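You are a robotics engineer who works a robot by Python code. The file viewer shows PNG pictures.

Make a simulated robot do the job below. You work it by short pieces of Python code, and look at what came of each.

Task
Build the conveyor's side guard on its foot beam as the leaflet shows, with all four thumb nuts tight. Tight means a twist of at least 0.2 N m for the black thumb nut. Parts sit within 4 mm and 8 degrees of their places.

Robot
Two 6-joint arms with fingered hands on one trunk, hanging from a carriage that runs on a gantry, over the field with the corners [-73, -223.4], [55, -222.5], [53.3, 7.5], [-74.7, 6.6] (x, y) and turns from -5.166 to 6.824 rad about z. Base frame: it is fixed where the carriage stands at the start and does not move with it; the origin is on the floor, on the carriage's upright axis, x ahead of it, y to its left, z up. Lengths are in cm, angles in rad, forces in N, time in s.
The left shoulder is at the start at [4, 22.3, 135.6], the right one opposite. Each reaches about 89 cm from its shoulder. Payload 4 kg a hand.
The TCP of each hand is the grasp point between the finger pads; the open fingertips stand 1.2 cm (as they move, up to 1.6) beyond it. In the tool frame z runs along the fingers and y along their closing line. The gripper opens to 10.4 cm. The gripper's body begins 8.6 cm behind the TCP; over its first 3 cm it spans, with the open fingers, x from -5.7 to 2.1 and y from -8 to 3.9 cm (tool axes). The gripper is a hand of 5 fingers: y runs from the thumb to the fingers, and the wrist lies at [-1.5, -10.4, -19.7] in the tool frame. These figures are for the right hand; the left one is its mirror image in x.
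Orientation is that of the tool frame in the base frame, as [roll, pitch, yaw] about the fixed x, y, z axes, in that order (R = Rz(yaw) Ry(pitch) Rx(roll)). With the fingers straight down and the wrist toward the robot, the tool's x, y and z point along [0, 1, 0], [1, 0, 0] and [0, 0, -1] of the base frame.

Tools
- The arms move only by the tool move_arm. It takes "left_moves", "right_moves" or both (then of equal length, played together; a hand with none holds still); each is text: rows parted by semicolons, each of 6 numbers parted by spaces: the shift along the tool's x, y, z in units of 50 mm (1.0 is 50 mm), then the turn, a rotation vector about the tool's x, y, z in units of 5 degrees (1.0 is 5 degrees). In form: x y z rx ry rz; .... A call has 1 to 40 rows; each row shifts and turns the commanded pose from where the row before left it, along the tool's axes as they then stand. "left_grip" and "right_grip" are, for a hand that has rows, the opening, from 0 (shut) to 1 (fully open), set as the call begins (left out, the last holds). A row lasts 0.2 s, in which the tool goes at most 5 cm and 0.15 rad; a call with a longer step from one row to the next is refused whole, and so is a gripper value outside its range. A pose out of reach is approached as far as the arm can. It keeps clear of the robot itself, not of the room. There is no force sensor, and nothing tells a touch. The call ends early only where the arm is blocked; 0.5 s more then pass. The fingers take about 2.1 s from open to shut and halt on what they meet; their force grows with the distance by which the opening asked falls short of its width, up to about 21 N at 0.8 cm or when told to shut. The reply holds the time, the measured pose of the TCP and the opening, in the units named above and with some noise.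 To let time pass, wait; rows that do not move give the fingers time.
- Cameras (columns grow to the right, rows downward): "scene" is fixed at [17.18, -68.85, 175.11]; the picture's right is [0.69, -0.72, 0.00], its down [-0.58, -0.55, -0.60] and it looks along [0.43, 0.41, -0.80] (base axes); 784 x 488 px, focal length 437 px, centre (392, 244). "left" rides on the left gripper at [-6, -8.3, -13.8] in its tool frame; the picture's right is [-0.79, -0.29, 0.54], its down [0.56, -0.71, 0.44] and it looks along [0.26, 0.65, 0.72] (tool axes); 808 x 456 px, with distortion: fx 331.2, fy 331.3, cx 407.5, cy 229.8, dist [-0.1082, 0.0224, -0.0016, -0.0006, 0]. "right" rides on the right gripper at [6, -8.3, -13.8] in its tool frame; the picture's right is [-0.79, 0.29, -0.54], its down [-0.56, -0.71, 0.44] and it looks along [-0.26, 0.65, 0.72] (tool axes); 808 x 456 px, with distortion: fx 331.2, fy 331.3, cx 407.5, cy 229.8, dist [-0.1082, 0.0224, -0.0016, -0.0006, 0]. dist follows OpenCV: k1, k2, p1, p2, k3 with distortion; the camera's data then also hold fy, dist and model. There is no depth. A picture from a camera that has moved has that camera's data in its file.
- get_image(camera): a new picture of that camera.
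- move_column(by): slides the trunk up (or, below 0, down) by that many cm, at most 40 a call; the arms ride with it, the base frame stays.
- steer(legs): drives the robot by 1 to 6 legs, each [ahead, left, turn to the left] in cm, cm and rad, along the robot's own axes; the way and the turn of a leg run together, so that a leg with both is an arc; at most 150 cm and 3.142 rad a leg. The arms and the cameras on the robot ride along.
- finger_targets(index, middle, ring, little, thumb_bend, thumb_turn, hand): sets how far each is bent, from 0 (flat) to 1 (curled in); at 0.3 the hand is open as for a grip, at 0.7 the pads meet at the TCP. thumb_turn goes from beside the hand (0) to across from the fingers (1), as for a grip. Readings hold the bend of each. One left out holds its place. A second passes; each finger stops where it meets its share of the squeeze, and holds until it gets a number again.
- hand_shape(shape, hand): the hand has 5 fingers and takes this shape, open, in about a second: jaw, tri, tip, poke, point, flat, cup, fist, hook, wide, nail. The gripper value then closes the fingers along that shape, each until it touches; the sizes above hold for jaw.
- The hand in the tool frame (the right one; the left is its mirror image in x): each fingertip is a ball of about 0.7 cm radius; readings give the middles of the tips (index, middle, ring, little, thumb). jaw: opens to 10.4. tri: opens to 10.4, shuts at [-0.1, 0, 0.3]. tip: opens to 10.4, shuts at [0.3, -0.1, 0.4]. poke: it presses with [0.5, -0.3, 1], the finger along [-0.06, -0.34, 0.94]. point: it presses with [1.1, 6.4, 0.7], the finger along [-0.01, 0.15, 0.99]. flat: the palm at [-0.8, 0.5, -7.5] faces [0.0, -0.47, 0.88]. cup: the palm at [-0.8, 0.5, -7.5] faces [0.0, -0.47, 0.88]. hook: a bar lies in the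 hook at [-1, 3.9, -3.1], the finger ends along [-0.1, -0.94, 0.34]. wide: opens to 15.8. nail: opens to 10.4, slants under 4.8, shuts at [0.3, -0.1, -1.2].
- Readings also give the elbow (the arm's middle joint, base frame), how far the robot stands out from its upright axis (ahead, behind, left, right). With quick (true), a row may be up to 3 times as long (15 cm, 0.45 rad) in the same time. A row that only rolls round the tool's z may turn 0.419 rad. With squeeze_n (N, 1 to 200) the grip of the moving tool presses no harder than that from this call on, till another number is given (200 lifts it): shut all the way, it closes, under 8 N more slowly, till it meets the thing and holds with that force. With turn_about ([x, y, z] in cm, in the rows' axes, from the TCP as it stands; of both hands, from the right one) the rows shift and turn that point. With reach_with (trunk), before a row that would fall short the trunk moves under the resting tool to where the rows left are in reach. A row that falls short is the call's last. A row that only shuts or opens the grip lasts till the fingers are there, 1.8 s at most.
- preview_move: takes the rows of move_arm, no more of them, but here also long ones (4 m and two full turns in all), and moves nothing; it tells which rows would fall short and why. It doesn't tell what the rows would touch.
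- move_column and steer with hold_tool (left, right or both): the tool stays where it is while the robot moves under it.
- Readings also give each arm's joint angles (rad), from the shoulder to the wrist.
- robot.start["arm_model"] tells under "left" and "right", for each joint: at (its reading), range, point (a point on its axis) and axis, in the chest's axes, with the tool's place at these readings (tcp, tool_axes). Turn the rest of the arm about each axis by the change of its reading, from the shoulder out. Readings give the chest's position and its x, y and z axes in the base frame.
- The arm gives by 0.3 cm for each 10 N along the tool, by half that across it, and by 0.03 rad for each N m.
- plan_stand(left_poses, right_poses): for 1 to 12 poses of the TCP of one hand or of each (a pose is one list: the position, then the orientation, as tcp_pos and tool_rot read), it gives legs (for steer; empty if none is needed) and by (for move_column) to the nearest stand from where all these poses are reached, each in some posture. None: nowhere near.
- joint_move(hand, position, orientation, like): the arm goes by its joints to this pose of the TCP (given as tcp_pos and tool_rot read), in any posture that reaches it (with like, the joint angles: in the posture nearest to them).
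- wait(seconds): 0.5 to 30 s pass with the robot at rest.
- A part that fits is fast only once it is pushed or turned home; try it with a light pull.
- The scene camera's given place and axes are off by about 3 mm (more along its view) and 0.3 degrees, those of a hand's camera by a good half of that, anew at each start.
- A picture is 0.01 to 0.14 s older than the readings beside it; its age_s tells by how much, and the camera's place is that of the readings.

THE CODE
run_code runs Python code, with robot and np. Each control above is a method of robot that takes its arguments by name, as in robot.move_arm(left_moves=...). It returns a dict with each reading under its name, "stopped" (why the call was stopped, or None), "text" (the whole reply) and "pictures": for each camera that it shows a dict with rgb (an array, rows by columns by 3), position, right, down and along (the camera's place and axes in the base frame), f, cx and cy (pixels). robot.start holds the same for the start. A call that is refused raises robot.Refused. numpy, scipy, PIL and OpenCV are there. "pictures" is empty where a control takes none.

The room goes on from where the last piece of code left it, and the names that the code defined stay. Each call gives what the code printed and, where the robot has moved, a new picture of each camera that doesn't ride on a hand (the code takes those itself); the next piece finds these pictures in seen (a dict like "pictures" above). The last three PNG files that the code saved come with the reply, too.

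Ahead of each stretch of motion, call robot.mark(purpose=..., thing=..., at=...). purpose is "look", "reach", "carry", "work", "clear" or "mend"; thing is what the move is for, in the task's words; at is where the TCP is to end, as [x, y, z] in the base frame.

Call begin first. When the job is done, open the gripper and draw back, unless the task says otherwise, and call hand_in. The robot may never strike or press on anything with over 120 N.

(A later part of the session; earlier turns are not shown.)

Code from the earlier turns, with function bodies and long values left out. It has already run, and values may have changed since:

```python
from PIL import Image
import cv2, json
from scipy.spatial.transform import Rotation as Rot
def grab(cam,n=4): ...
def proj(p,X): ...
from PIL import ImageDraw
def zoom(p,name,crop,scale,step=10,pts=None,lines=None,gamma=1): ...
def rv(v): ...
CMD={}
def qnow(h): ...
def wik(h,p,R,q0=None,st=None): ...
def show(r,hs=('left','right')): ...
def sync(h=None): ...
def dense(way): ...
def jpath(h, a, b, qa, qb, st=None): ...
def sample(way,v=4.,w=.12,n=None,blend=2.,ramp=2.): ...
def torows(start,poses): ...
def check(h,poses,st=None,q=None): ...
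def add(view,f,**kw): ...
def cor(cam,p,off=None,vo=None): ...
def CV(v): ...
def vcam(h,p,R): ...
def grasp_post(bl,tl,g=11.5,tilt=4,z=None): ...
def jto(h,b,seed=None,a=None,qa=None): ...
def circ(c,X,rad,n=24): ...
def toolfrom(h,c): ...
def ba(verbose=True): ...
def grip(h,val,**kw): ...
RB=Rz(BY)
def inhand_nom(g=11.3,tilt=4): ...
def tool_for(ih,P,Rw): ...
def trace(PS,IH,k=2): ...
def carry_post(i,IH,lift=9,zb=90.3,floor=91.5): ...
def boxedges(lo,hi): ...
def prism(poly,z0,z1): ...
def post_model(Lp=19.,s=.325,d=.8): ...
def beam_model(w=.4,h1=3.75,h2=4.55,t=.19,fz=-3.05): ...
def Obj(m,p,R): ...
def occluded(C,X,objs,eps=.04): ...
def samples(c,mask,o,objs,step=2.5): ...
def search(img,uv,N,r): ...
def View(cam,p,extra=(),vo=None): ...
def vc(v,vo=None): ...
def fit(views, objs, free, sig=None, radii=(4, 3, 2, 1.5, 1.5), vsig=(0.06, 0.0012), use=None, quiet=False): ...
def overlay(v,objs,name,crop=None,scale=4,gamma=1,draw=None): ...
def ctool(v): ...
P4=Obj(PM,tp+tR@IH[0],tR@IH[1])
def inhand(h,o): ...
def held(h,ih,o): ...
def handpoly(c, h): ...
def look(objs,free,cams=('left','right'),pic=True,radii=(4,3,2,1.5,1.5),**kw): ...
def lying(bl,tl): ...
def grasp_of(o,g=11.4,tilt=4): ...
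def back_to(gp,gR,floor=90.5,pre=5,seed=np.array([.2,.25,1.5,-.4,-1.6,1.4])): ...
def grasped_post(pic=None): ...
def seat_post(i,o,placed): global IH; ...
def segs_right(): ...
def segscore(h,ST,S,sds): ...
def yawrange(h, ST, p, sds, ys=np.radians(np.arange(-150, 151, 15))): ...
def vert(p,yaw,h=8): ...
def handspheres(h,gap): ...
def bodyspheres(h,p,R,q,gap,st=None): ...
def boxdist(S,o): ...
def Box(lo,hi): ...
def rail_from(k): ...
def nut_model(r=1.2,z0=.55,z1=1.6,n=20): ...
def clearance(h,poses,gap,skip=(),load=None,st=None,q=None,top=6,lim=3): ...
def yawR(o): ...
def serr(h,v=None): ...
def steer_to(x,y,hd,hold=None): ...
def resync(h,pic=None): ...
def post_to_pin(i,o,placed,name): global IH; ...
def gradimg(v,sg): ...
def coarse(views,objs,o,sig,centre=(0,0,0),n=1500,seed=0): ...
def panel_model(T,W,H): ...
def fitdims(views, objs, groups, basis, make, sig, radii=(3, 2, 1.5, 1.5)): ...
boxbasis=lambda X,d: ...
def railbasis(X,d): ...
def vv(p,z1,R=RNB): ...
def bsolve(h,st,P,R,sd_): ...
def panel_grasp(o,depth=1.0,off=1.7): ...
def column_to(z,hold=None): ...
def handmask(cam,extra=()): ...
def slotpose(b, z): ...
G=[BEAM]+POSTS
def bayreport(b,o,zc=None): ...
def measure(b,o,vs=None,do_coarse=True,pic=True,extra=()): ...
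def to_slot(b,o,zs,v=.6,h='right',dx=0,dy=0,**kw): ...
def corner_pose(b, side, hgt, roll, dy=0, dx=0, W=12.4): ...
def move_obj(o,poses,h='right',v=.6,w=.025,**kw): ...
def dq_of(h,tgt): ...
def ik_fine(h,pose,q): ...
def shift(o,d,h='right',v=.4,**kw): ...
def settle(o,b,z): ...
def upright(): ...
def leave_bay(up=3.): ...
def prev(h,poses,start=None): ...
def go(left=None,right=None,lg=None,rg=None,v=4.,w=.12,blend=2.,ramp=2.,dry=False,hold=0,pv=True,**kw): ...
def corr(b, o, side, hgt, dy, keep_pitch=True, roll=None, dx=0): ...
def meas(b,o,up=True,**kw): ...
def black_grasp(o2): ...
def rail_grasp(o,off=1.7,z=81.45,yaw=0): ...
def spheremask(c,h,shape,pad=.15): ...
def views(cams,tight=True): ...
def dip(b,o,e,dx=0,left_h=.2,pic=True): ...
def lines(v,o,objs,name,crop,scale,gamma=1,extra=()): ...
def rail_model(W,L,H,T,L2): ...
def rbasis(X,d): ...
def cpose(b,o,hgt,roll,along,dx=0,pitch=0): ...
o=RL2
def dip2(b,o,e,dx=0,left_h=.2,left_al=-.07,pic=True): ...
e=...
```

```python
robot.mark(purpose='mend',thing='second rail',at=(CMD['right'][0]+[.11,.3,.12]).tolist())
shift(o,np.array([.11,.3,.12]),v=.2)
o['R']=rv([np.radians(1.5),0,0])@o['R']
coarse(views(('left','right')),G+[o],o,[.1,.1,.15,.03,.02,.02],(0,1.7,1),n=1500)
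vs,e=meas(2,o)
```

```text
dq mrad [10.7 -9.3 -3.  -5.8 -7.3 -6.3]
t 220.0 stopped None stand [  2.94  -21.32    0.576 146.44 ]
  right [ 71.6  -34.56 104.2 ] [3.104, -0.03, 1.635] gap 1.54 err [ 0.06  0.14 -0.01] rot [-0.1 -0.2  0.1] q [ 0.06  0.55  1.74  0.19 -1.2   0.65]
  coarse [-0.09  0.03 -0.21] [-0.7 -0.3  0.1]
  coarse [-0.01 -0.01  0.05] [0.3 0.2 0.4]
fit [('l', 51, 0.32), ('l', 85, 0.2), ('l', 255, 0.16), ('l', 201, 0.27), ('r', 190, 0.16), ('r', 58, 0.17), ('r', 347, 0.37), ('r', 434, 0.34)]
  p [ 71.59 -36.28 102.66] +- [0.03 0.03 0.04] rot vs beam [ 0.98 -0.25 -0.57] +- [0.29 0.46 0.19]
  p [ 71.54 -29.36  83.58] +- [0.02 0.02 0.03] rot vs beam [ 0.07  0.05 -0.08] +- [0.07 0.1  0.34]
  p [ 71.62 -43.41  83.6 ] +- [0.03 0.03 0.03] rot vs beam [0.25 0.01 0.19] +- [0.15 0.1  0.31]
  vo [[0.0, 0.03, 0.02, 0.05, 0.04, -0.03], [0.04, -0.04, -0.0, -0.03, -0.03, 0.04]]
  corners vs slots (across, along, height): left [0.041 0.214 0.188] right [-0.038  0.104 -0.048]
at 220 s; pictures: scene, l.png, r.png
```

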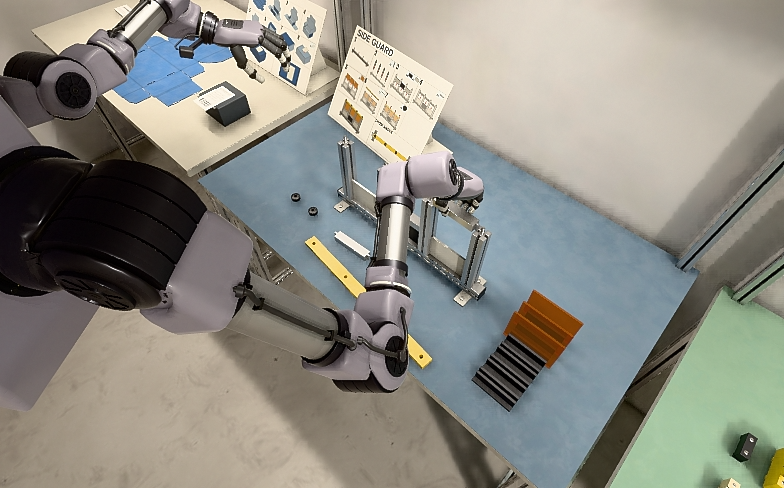

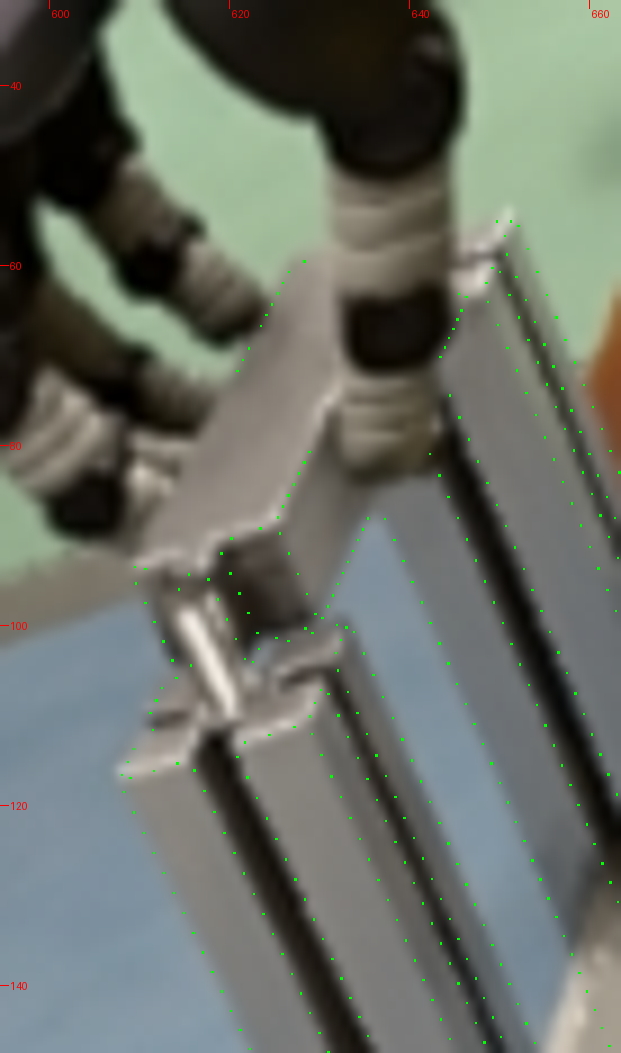

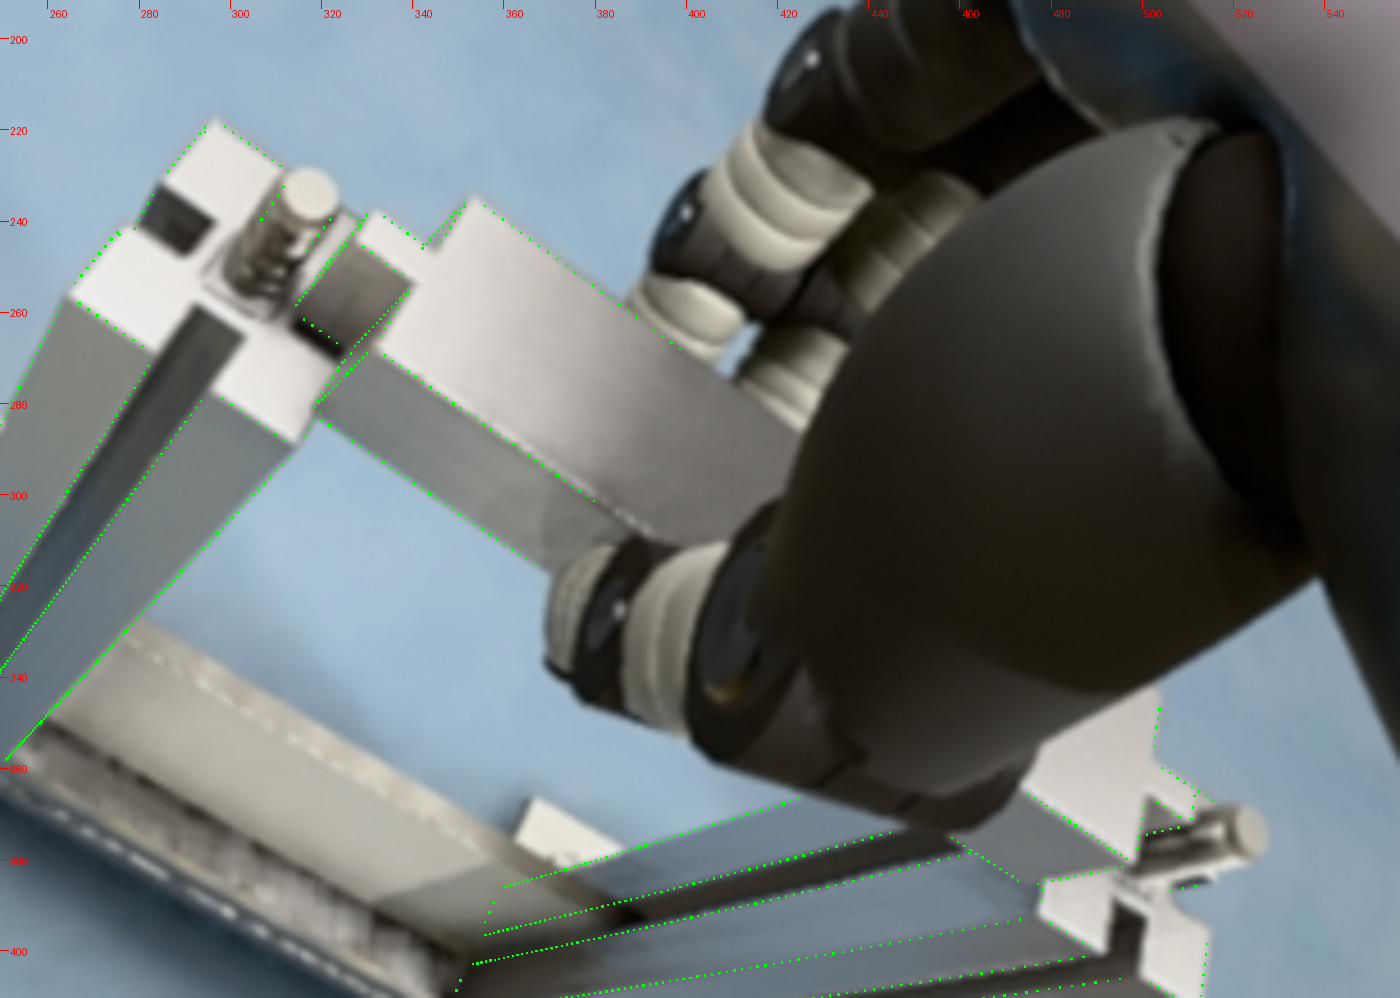

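```python
robot.mark(purpose='carry',thing='second rail',at=[71.6,-34.7,92.1])
Lc=o['p']+o['R']@[0,6.31,0];dR=rv([np.radians(1.9),0,0])
move_obj(o,[(Lc+dR@(o['p']-Lc)+[.04,0,.02],dR@o['R'])],v=.2)
vs,e=meas(2,o)
```

```text
t 221.0 stopped None stand [  2.95  -21.33    0.576 146.44 ]
  right [ 71.74 -34.6  104.11] [3.101, -0.055, 1.635] gap 1.54 err [0.16 0.15 0.03] rot [-0.5 -0.3  0.1] q [ 0.04  0.57  1.75  0.22 -1.18  0.67]
  coarse [-0.01 -0.18  0.24] [-0.8 -0.8 -0.1]
fit [('l', 40, 0.34), ('l', 86, 0.19), ('l', 253, 0.18), ('l', 202, 0.27), ('r', 198, 0.14), ('r', 58, 0.35), ('r', 344, 0.32), ('r', 441, 0.35)]
  p [ 71.66 -36.43 102.67] +- [0.03 0.03 0.04] rot vs beam [ 0.93  0.05 -1.05] +- [0.32 0.45 0.21]
  p [ 71.54 -29.39  83.58] +- [0.03 0.02 0.03] rot vs beam [ 0.08  0.1  -0.18] +- [0.07 0.1  0.34]
  p [ 71.62 -43.41  83.6 ] +- [0.03 0.03 0.03] rot vs beam [0.51 0.03 0.03] +- [0.15 0.1  0.31]
  vo [[-0.01, 0.03, 0.0, 0.05, 0.03, -0.02], [-0.05, -0.04, 0.0, -0.03, 0.03, 0.01]]
  corners vs slots (across, along, height): left [0.15  0.093 0.191] right [-0.039  0.041 -0.044]
at 221 s; pictures: scene, l.png, r.png
```

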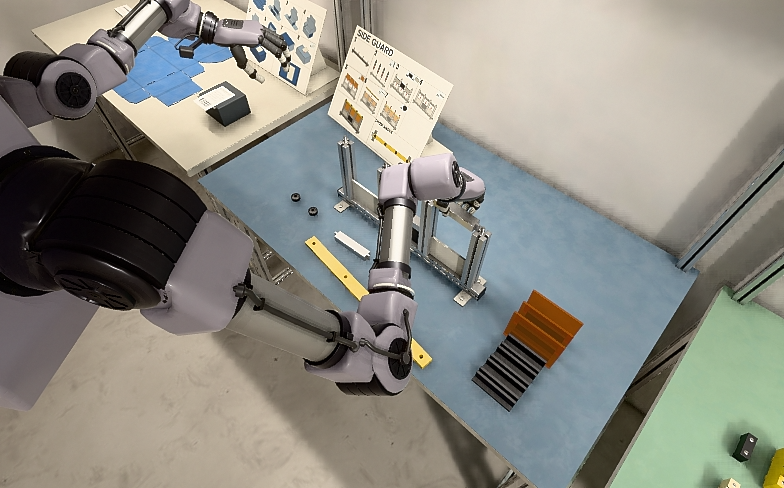

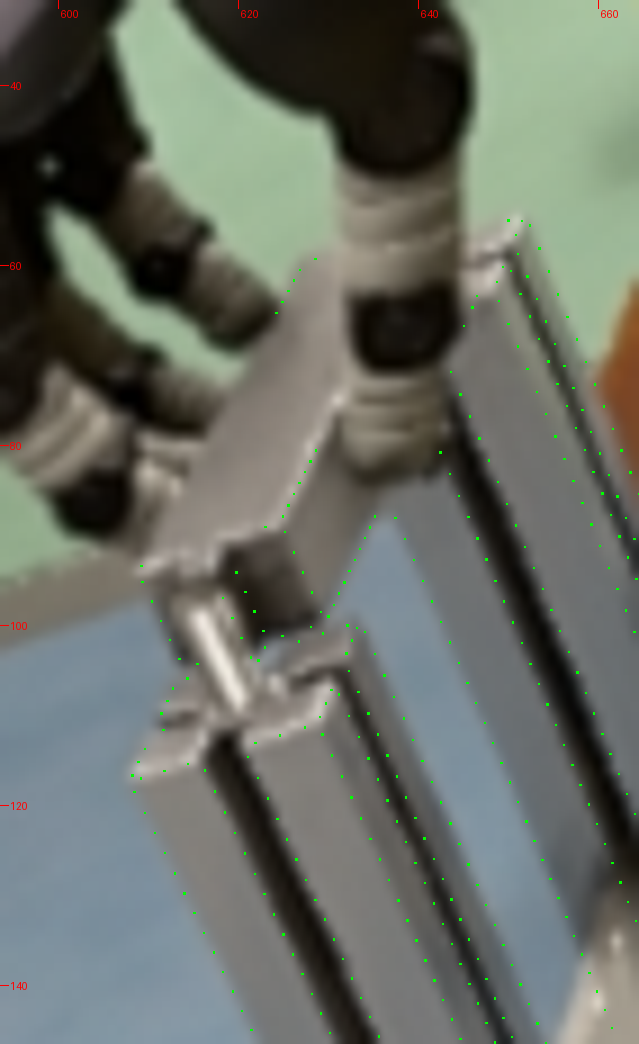

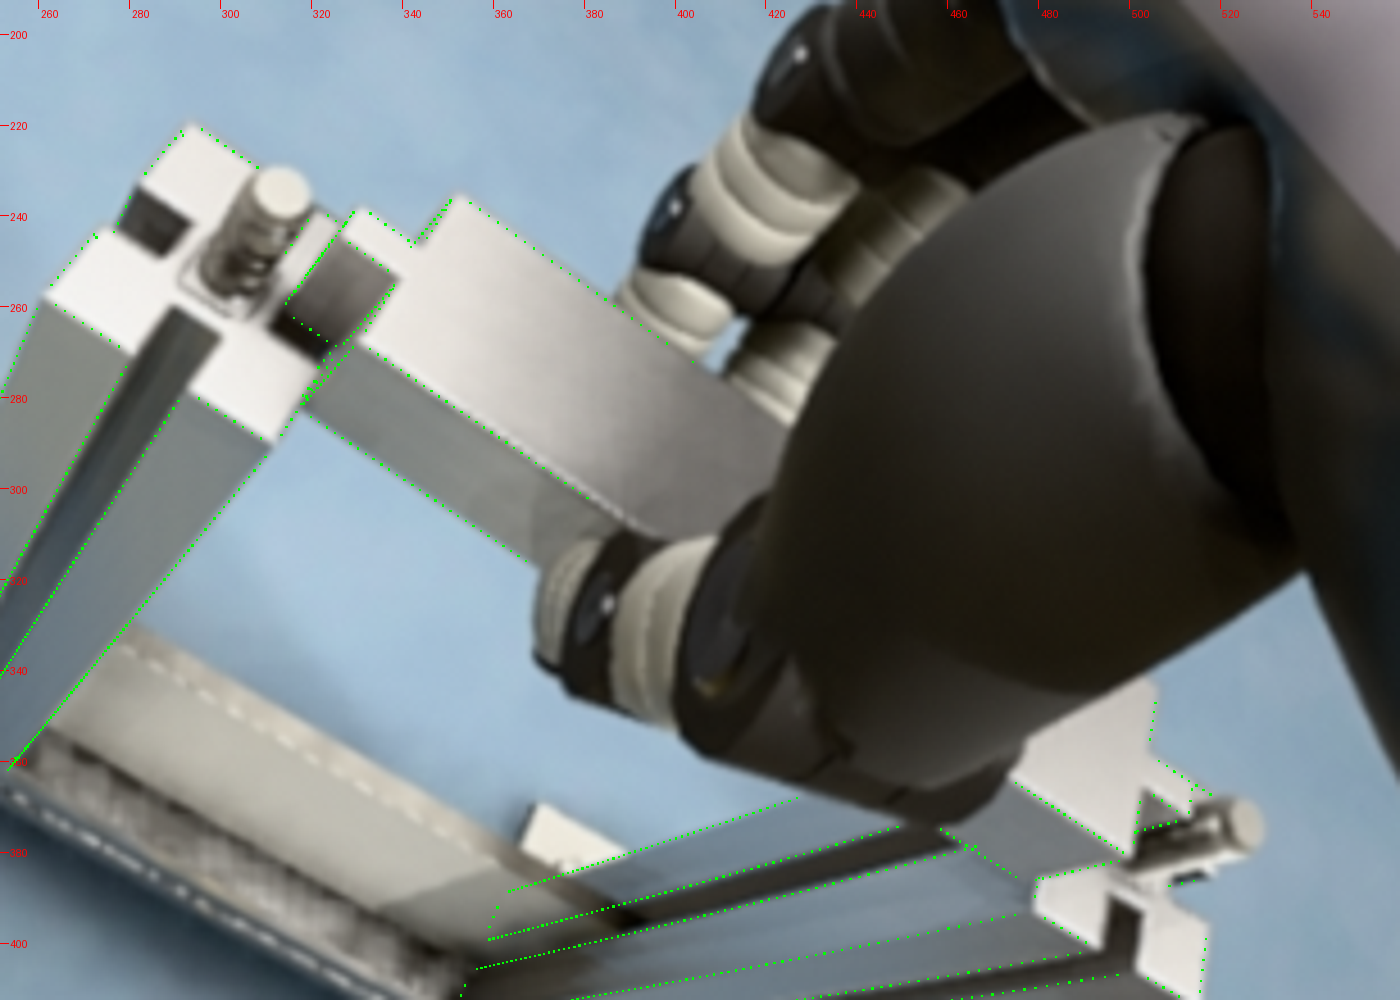

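```python
pr=grab('right',10);pl=grab('left',10)
vlb=dict(vs[0],p=pl,img=pl['rgb'].astype(float));vrb=dict(vs[1],p=pr,img=pr['rgb'].astype(float))
lines(vrb,o,G+[o],'r.png',(450,335,540,410),15,extra=[P4]);zoom(pr,'r2.png',(450,335,540,410),15,10)
lines(vlb,o,G+[o],'l.png',(615,45,665,95),20,extra=[P4])
def rect(v,P,name,z=19,half=2.6,sc=200):
    # top view of the plane of the post's top
    n=int(2*half*sc);a=(np.arange(n)+.5)/sc-half;Y,X=np.meshgrid(-a,-a)
    W=P['p']+np.c_[X.ravel(),Y.ravel(),np.full(n*n,z)]@P['R'].T;uv=proj(vc(v),W).astype(np.float32)
    im=cv2.remap(v['p']['rgb'],uv[:,0].reshape(n,n),uv[:,1].reshape(n,n),cv2.INTER_CUBIC);im=Image.fromarray(im);d=ImageDraw.Draw(im)
    for t in(-1.5,-1.15,-.35,0,.35,1.15,1.5):
        k=(half-t)*sc
        for s in range(0,n,12): d.point([(s,k),(k,s)],fill=(255,0,0) if abs(t)!=1.15 else (0,255,0))
    im.save(name)
rect(vrb,P4,'l.png')
```

```text
at 221 s; pictures: r.png, r2.png, l.png
```

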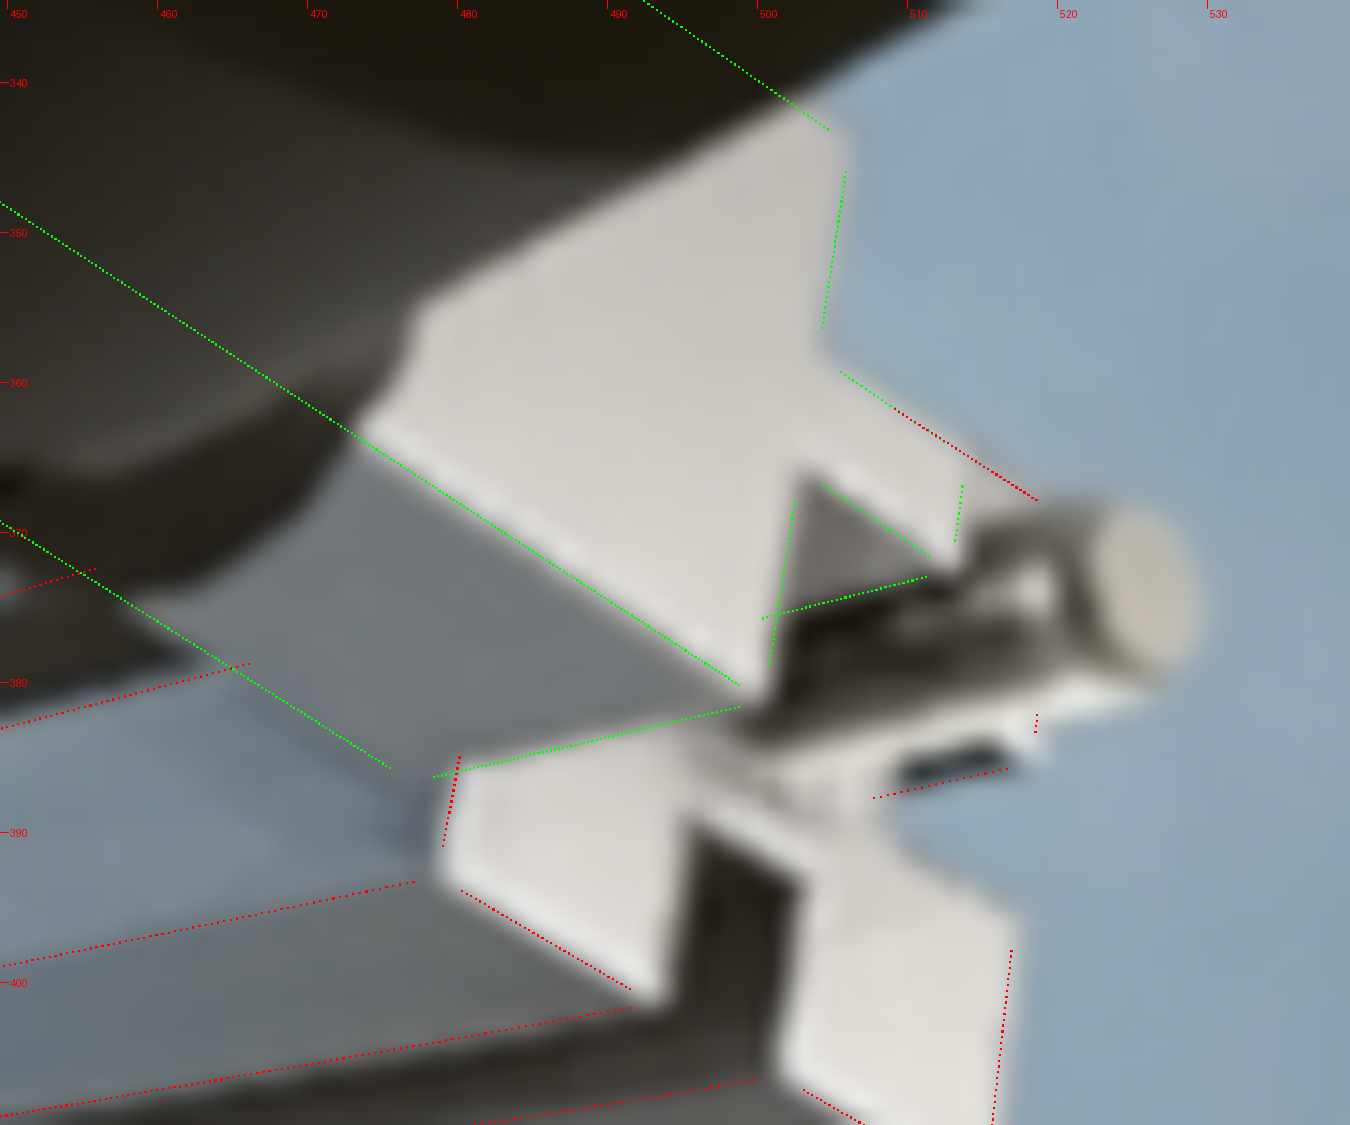

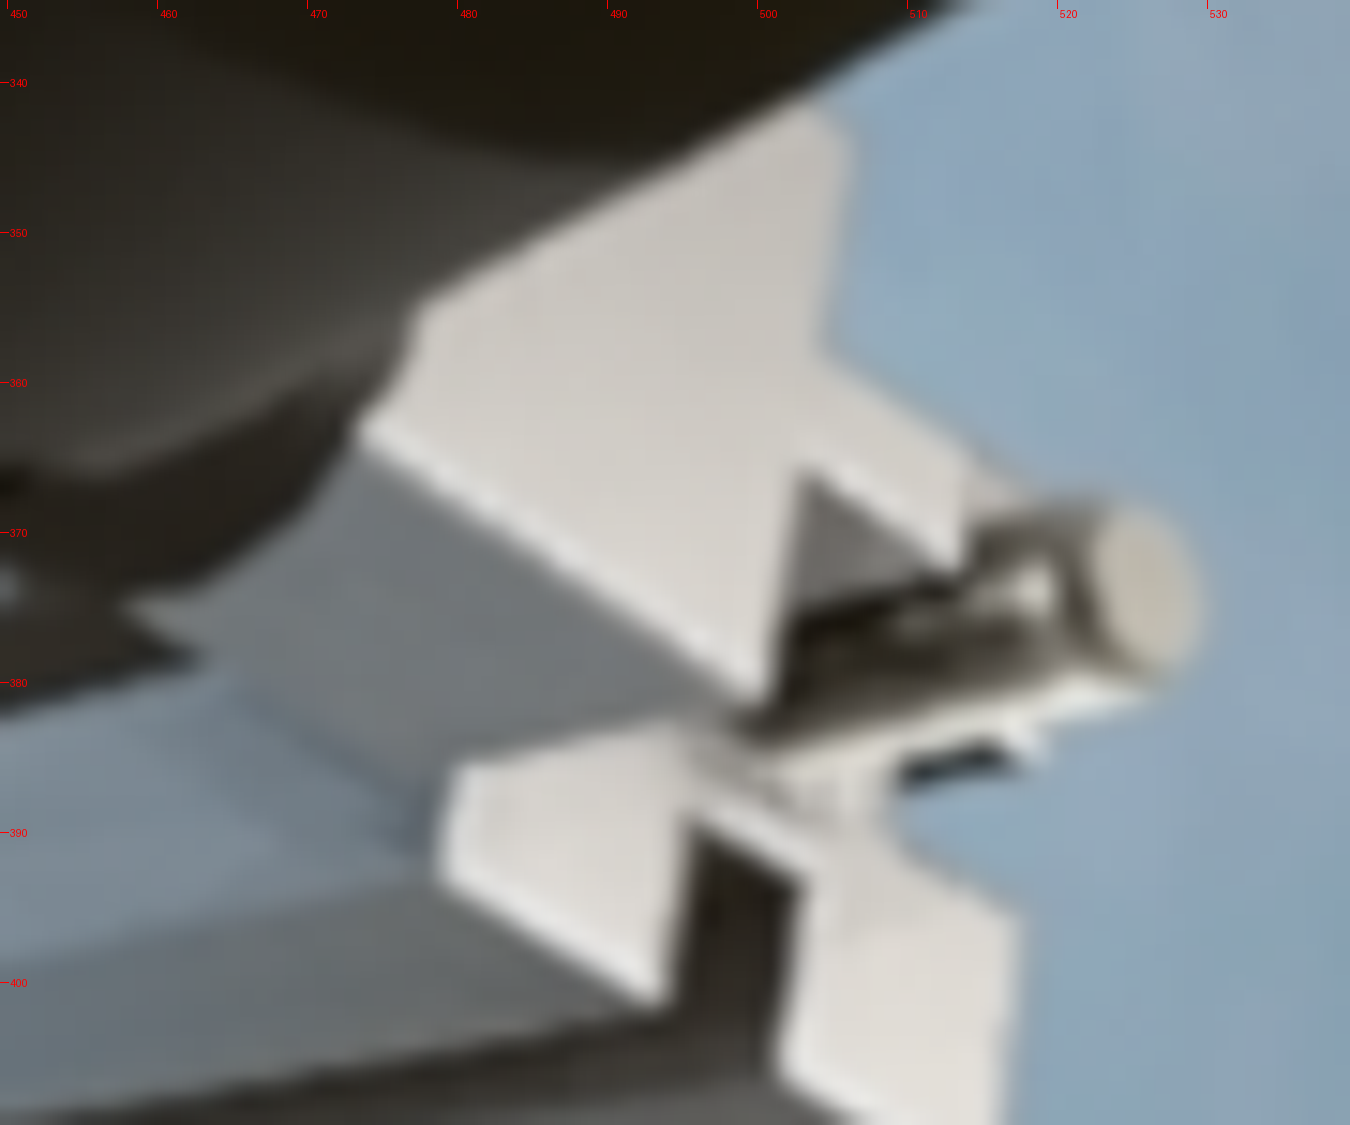

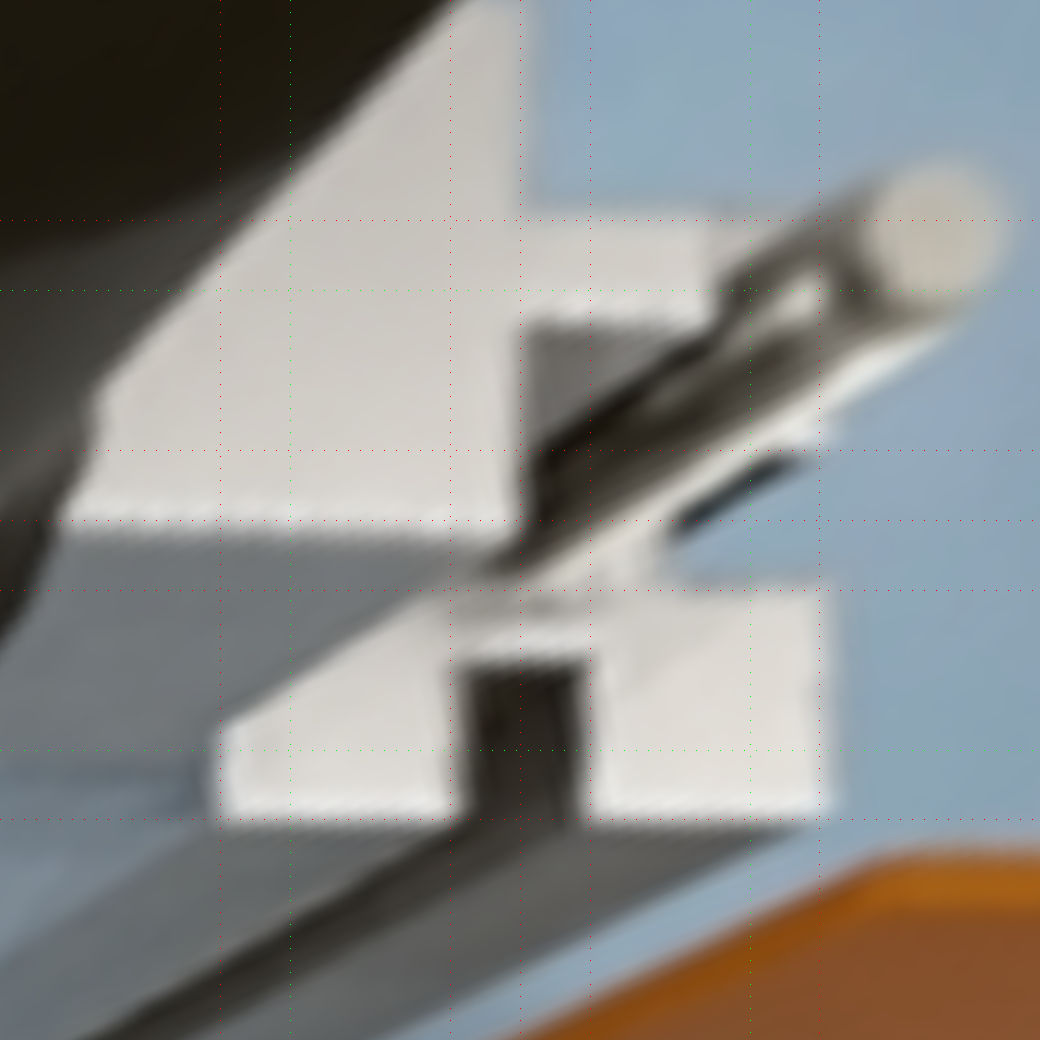

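```python
robot.mark(purpose='mend',thing='second rail',at=CMD['right'][0].tolist())
Lc=o['p']+o['R']@[0,1,0];dR=rv([0,0,np.radians(.8)])
move_obj(o,[(Lc+dR@(o['p']-Lc)+[0,.03,0],dR@o['R'])],v=.1,w=.006)
v2=views(('left','right'));coarse(v2,G+[o],o,[.1,.1,.15,.03,.02,.02],(0,1.7,1),n=1500)
vs,e=meas(2,o,vs=v2);rect(vs[1],P4,'l.png')
```

```text
t 222.2 stopped None stand [  2.95  -21.34    0.576 146.44 ]
  right [ 71.77 -34.57 104.08] [3.102, -0.061, 1.649] gap 1.55 err [0.2  0.15 0.  ] rot [-0.2 -0.2  0.1] q [ 0.04  0.58  1.74  0.24 -1.17  0.65]
  coarse [ 0.07  0.01 -0.03] [-0.5 -0.  -0.1]
  coarse [ 0.01  0.   -0.01] [0.1 0.1 0. ]
fit [('l', 35, 0.42), ('l', 88, 0.18), ('l', 253, 0.16), ('l', 204, 0.27), ('r', 194, 0.16), ('r', 54, 0.38), ('r', 347, 0.38), ('r', 451, 0.33)]
  p [ 71.71 -36.37 102.67] +- [0.03 0.03 0.04] rot vs beam [ 0.7   0.37 -0.23] +- [0.32 0.45 0.21]
  p [ 71.54 -29.37  83.58] +- [0.03 0.02 0.03] rot vs beam [ 0.02  0.05 -0.25] +- [0.07 0.1  0.34]
  p [ 71.63 -43.4   83.6 ] +- [0.03 0.03 0.03] rot vs beam [0.35 0.45 0.28] +- [0.15 0.1  0.31]
  vo [[-0.02, 0.03, 0.01, 0.06, 0.03, -0.01], [-0.01, 0.01, 0.02, -0.02, -0.02, 0.01]]
  corners vs slots (across, along, height): left [0.133 0.112 0.16 ] right [-0.038  0.034 -0.019]
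at 222 s; pictures: scene, r.png, l.png
```

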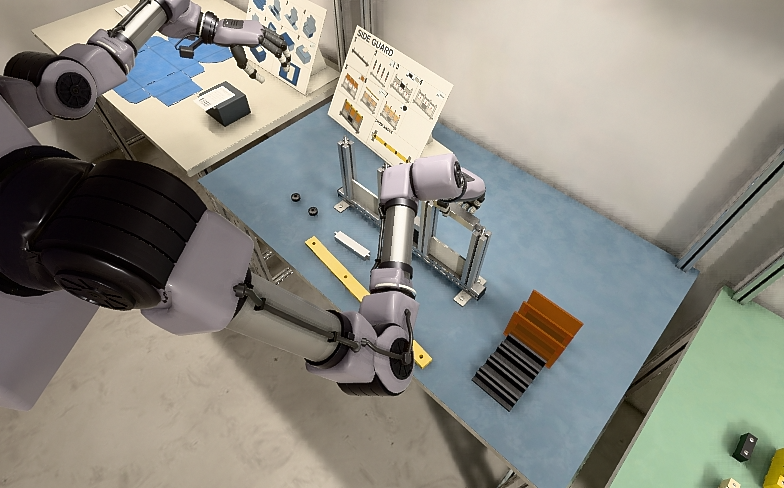

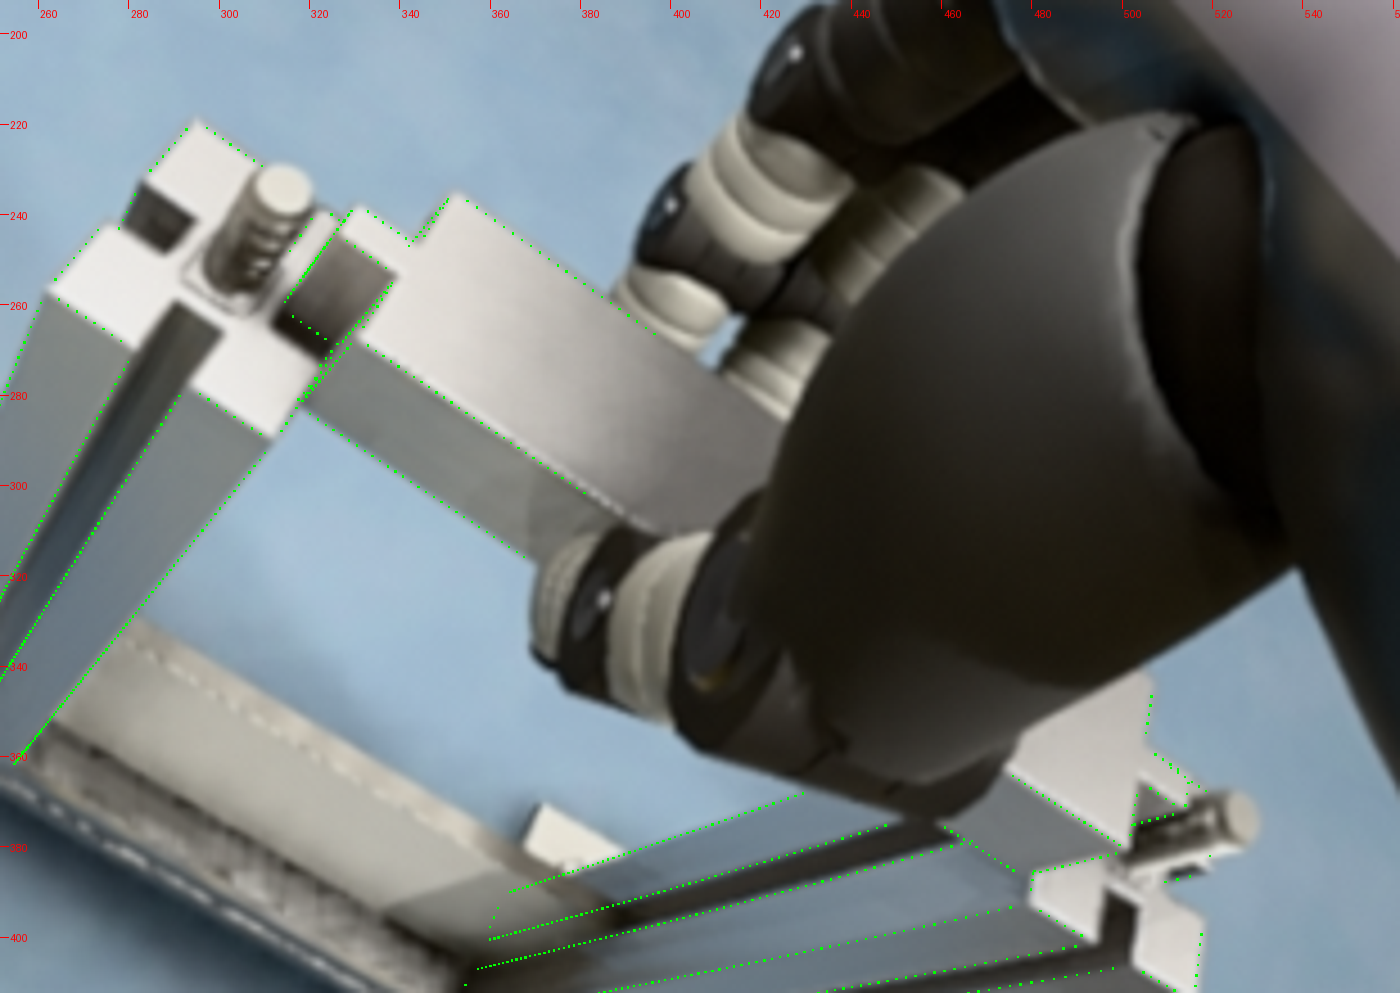

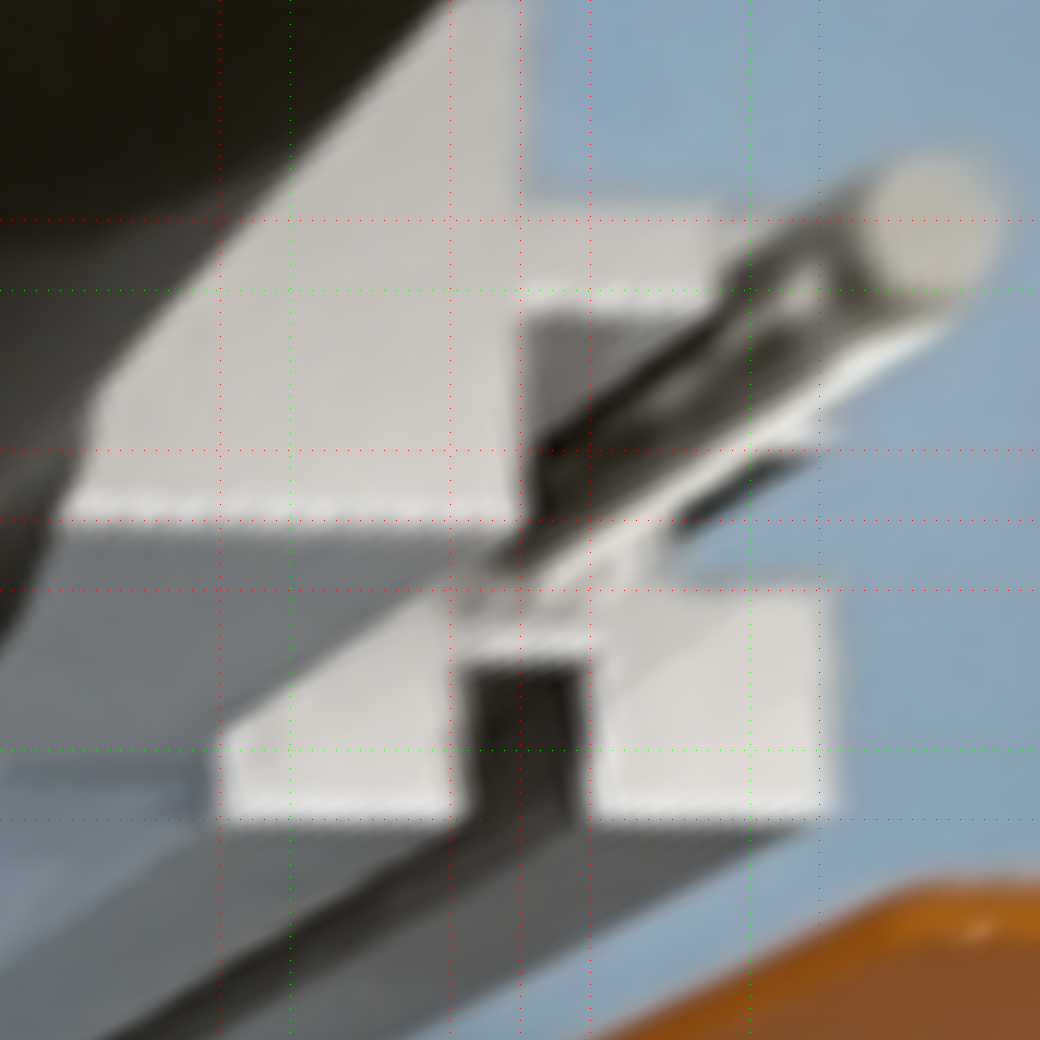

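```python
shift(o,np.array([-.04,.02,.3]),v=.12)
v2=views(('left','right'));upright();coarse(v2,G+[o],o,[.1,.1,.15,.04,.02,.02],(0,1.7,1),n=2500)
vs,e=meas(2,o,vs=v2);rect(vs[1],P4,'l.png')
```

```text
dq mrad [-0.2  4.2  8.6  2.9 -8.   3.1]
t 223.4 stopped None stand [  2.94  -21.33    0.576 146.44 ]
  right [ 71.71 -34.71 104.14] [3.102, -0.061, 1.649] gap 1.54 err [ 0.18 -0.01 -0.24] rot [-0.2 -0.2  0.1] q [ 0.04  0.58  1.75  0.24 -1.17  0.66]
  coarse [-0.09  0.03 -0.21] [0.8 0.  0.5]
  coarse [-0.03  0.    0.03] [ 0.1 -0.9  0. ]
fit [('l', 46, 0.29), ('l', 88, 0.21), ('l', 253, 0.17), ('l', 210, 0.26), ('r', 199, 0.16), ('r', 57, 0.3), ('r', 342, 0.38), ('r', 439, 0.33)]
  p [ 71.65 -36.31 102.71] +- [0.03 0.03 0.04] rot vs beam [1.42 0.02 0.12] +- [0.3  0.45 0.2 ]
  p [ 71.54 -29.37  83.58] +- [0.03 0.02 0.03] rot vs beam [ 0.03  0.15 -0.19] +- [0.07 0.1  0.35]
  p [ 71.63 -43.4   83.6 ] +- [0.03 0.03 0.03] rot vs beam [0.11 0.34 0.2 ] +- [0.15 0.1  0.31]
  vo [[-0.02, 0.03, 0.01, 0.06, 0.03, 0.0], [0.01, -0.01, 0.02, -0.05, -0.04, 0.01]]
  corners vs slots (across, along, height): left [0.003 0.174 0.287] right [-0.022  0.022 -0.042]
at 223 s; pictures: scene, r.png, l.png
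```

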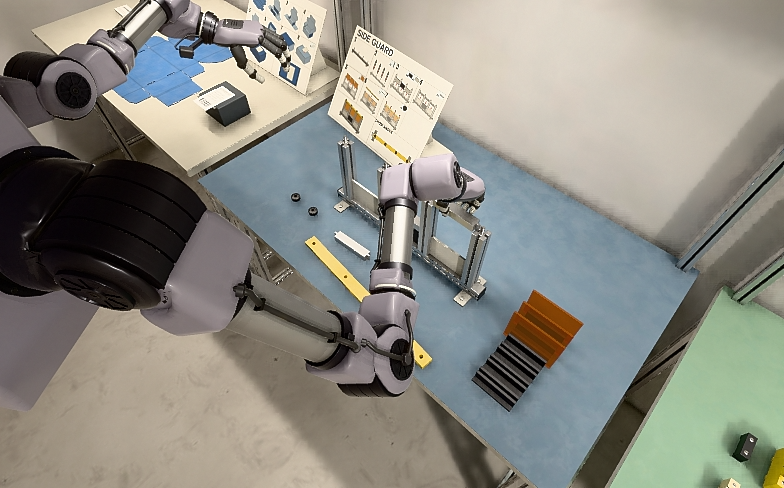

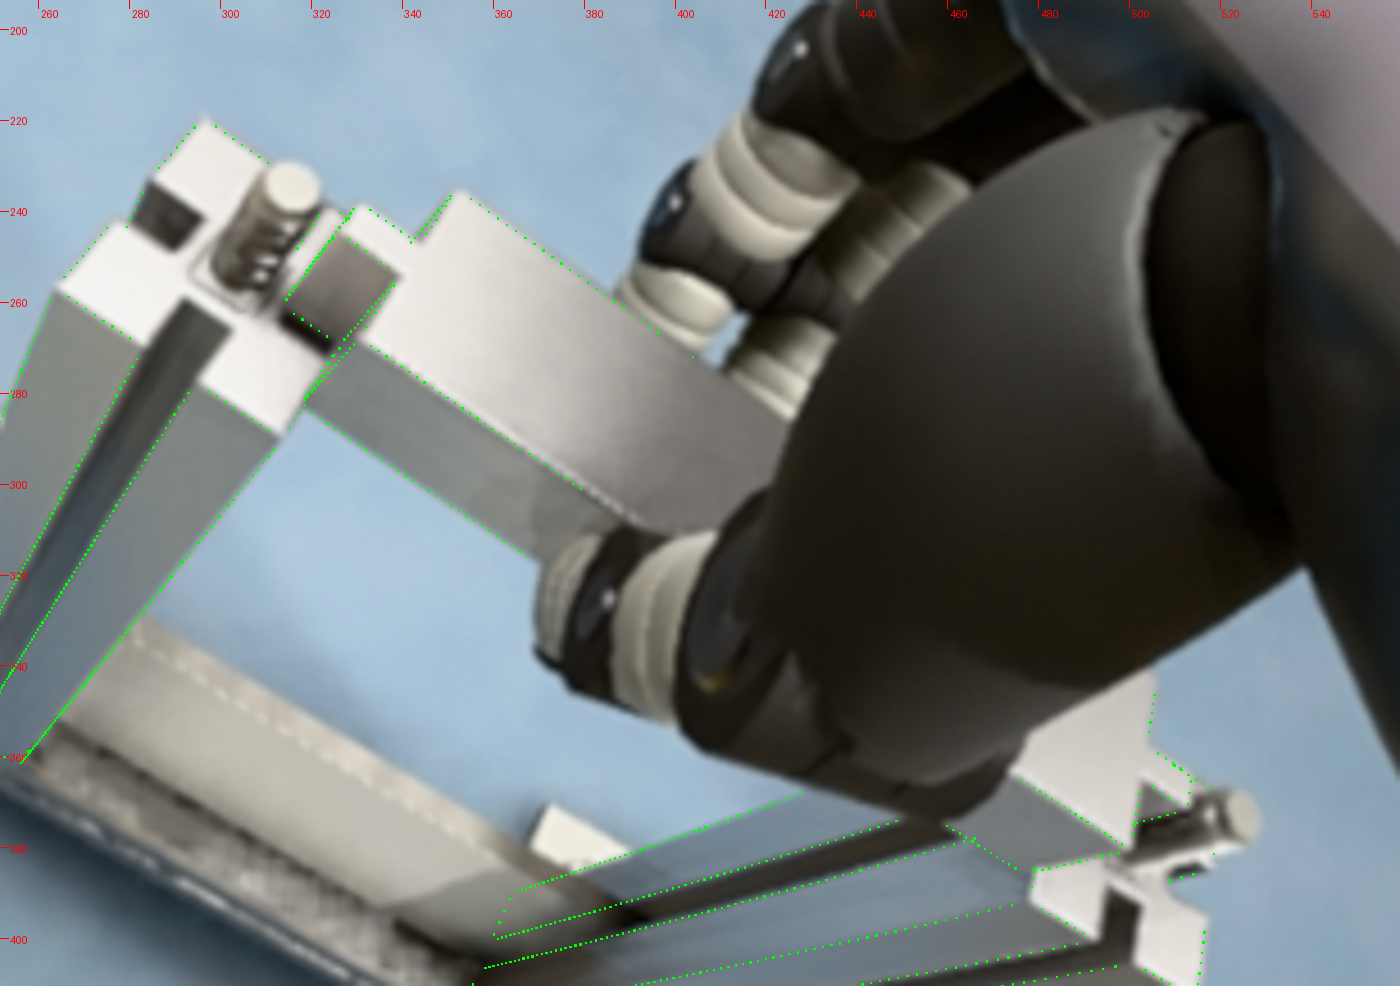

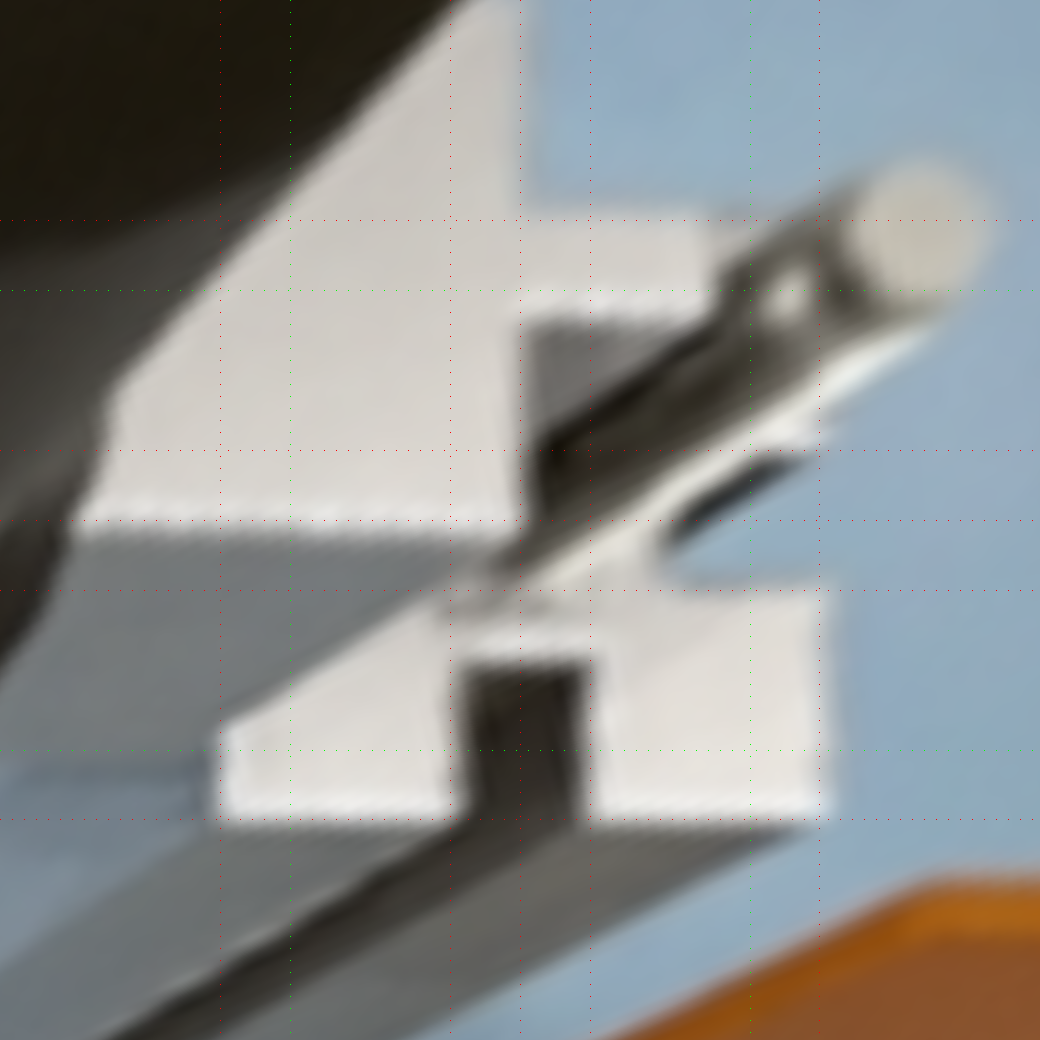

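```python
shift(o,np.array([0,.08,.42]),v=.15)
v2=views(('left','right'));upright();coarse(v2,G+[o],o,[.1,.1,.15,.04,.02,.02],(0,1.7,1),n=2500)
vs,e=meas(2,o,vs=v2);rect(vs[1],P4,'l.png')
```

```text
dq mrad [  2.9   3.8   9.5   3.2 -11.8   2.3]
t 224.4 stopped None stand [  2.94  -21.32    0.576 146.44 ]
  right [ 71.64 -34.55 104.55] [3.102, -0.064, 1.65] gap 1.54 err [ 0.11  0.07 -0.25] rot [-0.  -0.2  0.2] q [ 0.04  0.59  1.76  0.25 -1.18  0.66]
  coarse [-0.06  0.   -0.05] [ 2.5 -0.5  1.1]
  coarse [-0.    0.    0.01] [-0.   0.1  0. ]
fit [('l', 47, 0.31), ('l', 88, 0.21), ('l', 248, 0.18), ('l', 207, 0.27), ('r', 199, 0.22), ('r', 54, 0.23), ('r', 332, 0.36), ('r', 439, 0.36)]
  p [ 71.69 -36.18 103.  ] +- [0.03 0.03 0.04] rot vs beam [ 3.15 -0.08  1.03] +- [0.32 0.45 0.21]
  p [ 71.54 -29.36  83.58] +- [0.03 0.02 0.03] rot vs beam [ 0.03  0.1  -0.23] +- [0.07 0.1  0.35]
  p [ 71.64 -43.4   83.6 ] +- [0.03 0.03 0.03] rot vs beam [0.27 0.12 0.17] +- [0.14 0.1  0.32]
  vo [[-0.01, 0.03, 0.02, 0.07, 0.04, -0.01], [0.04, -0.04, -0.03, -0.04, -0.04, 0.0]]
  corners vs slots (across, along, height): left [-0.044  0.296  0.767] right [0.188 0.216 0.058]
at 224 s; pictures: scene, r.png, l.png
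```

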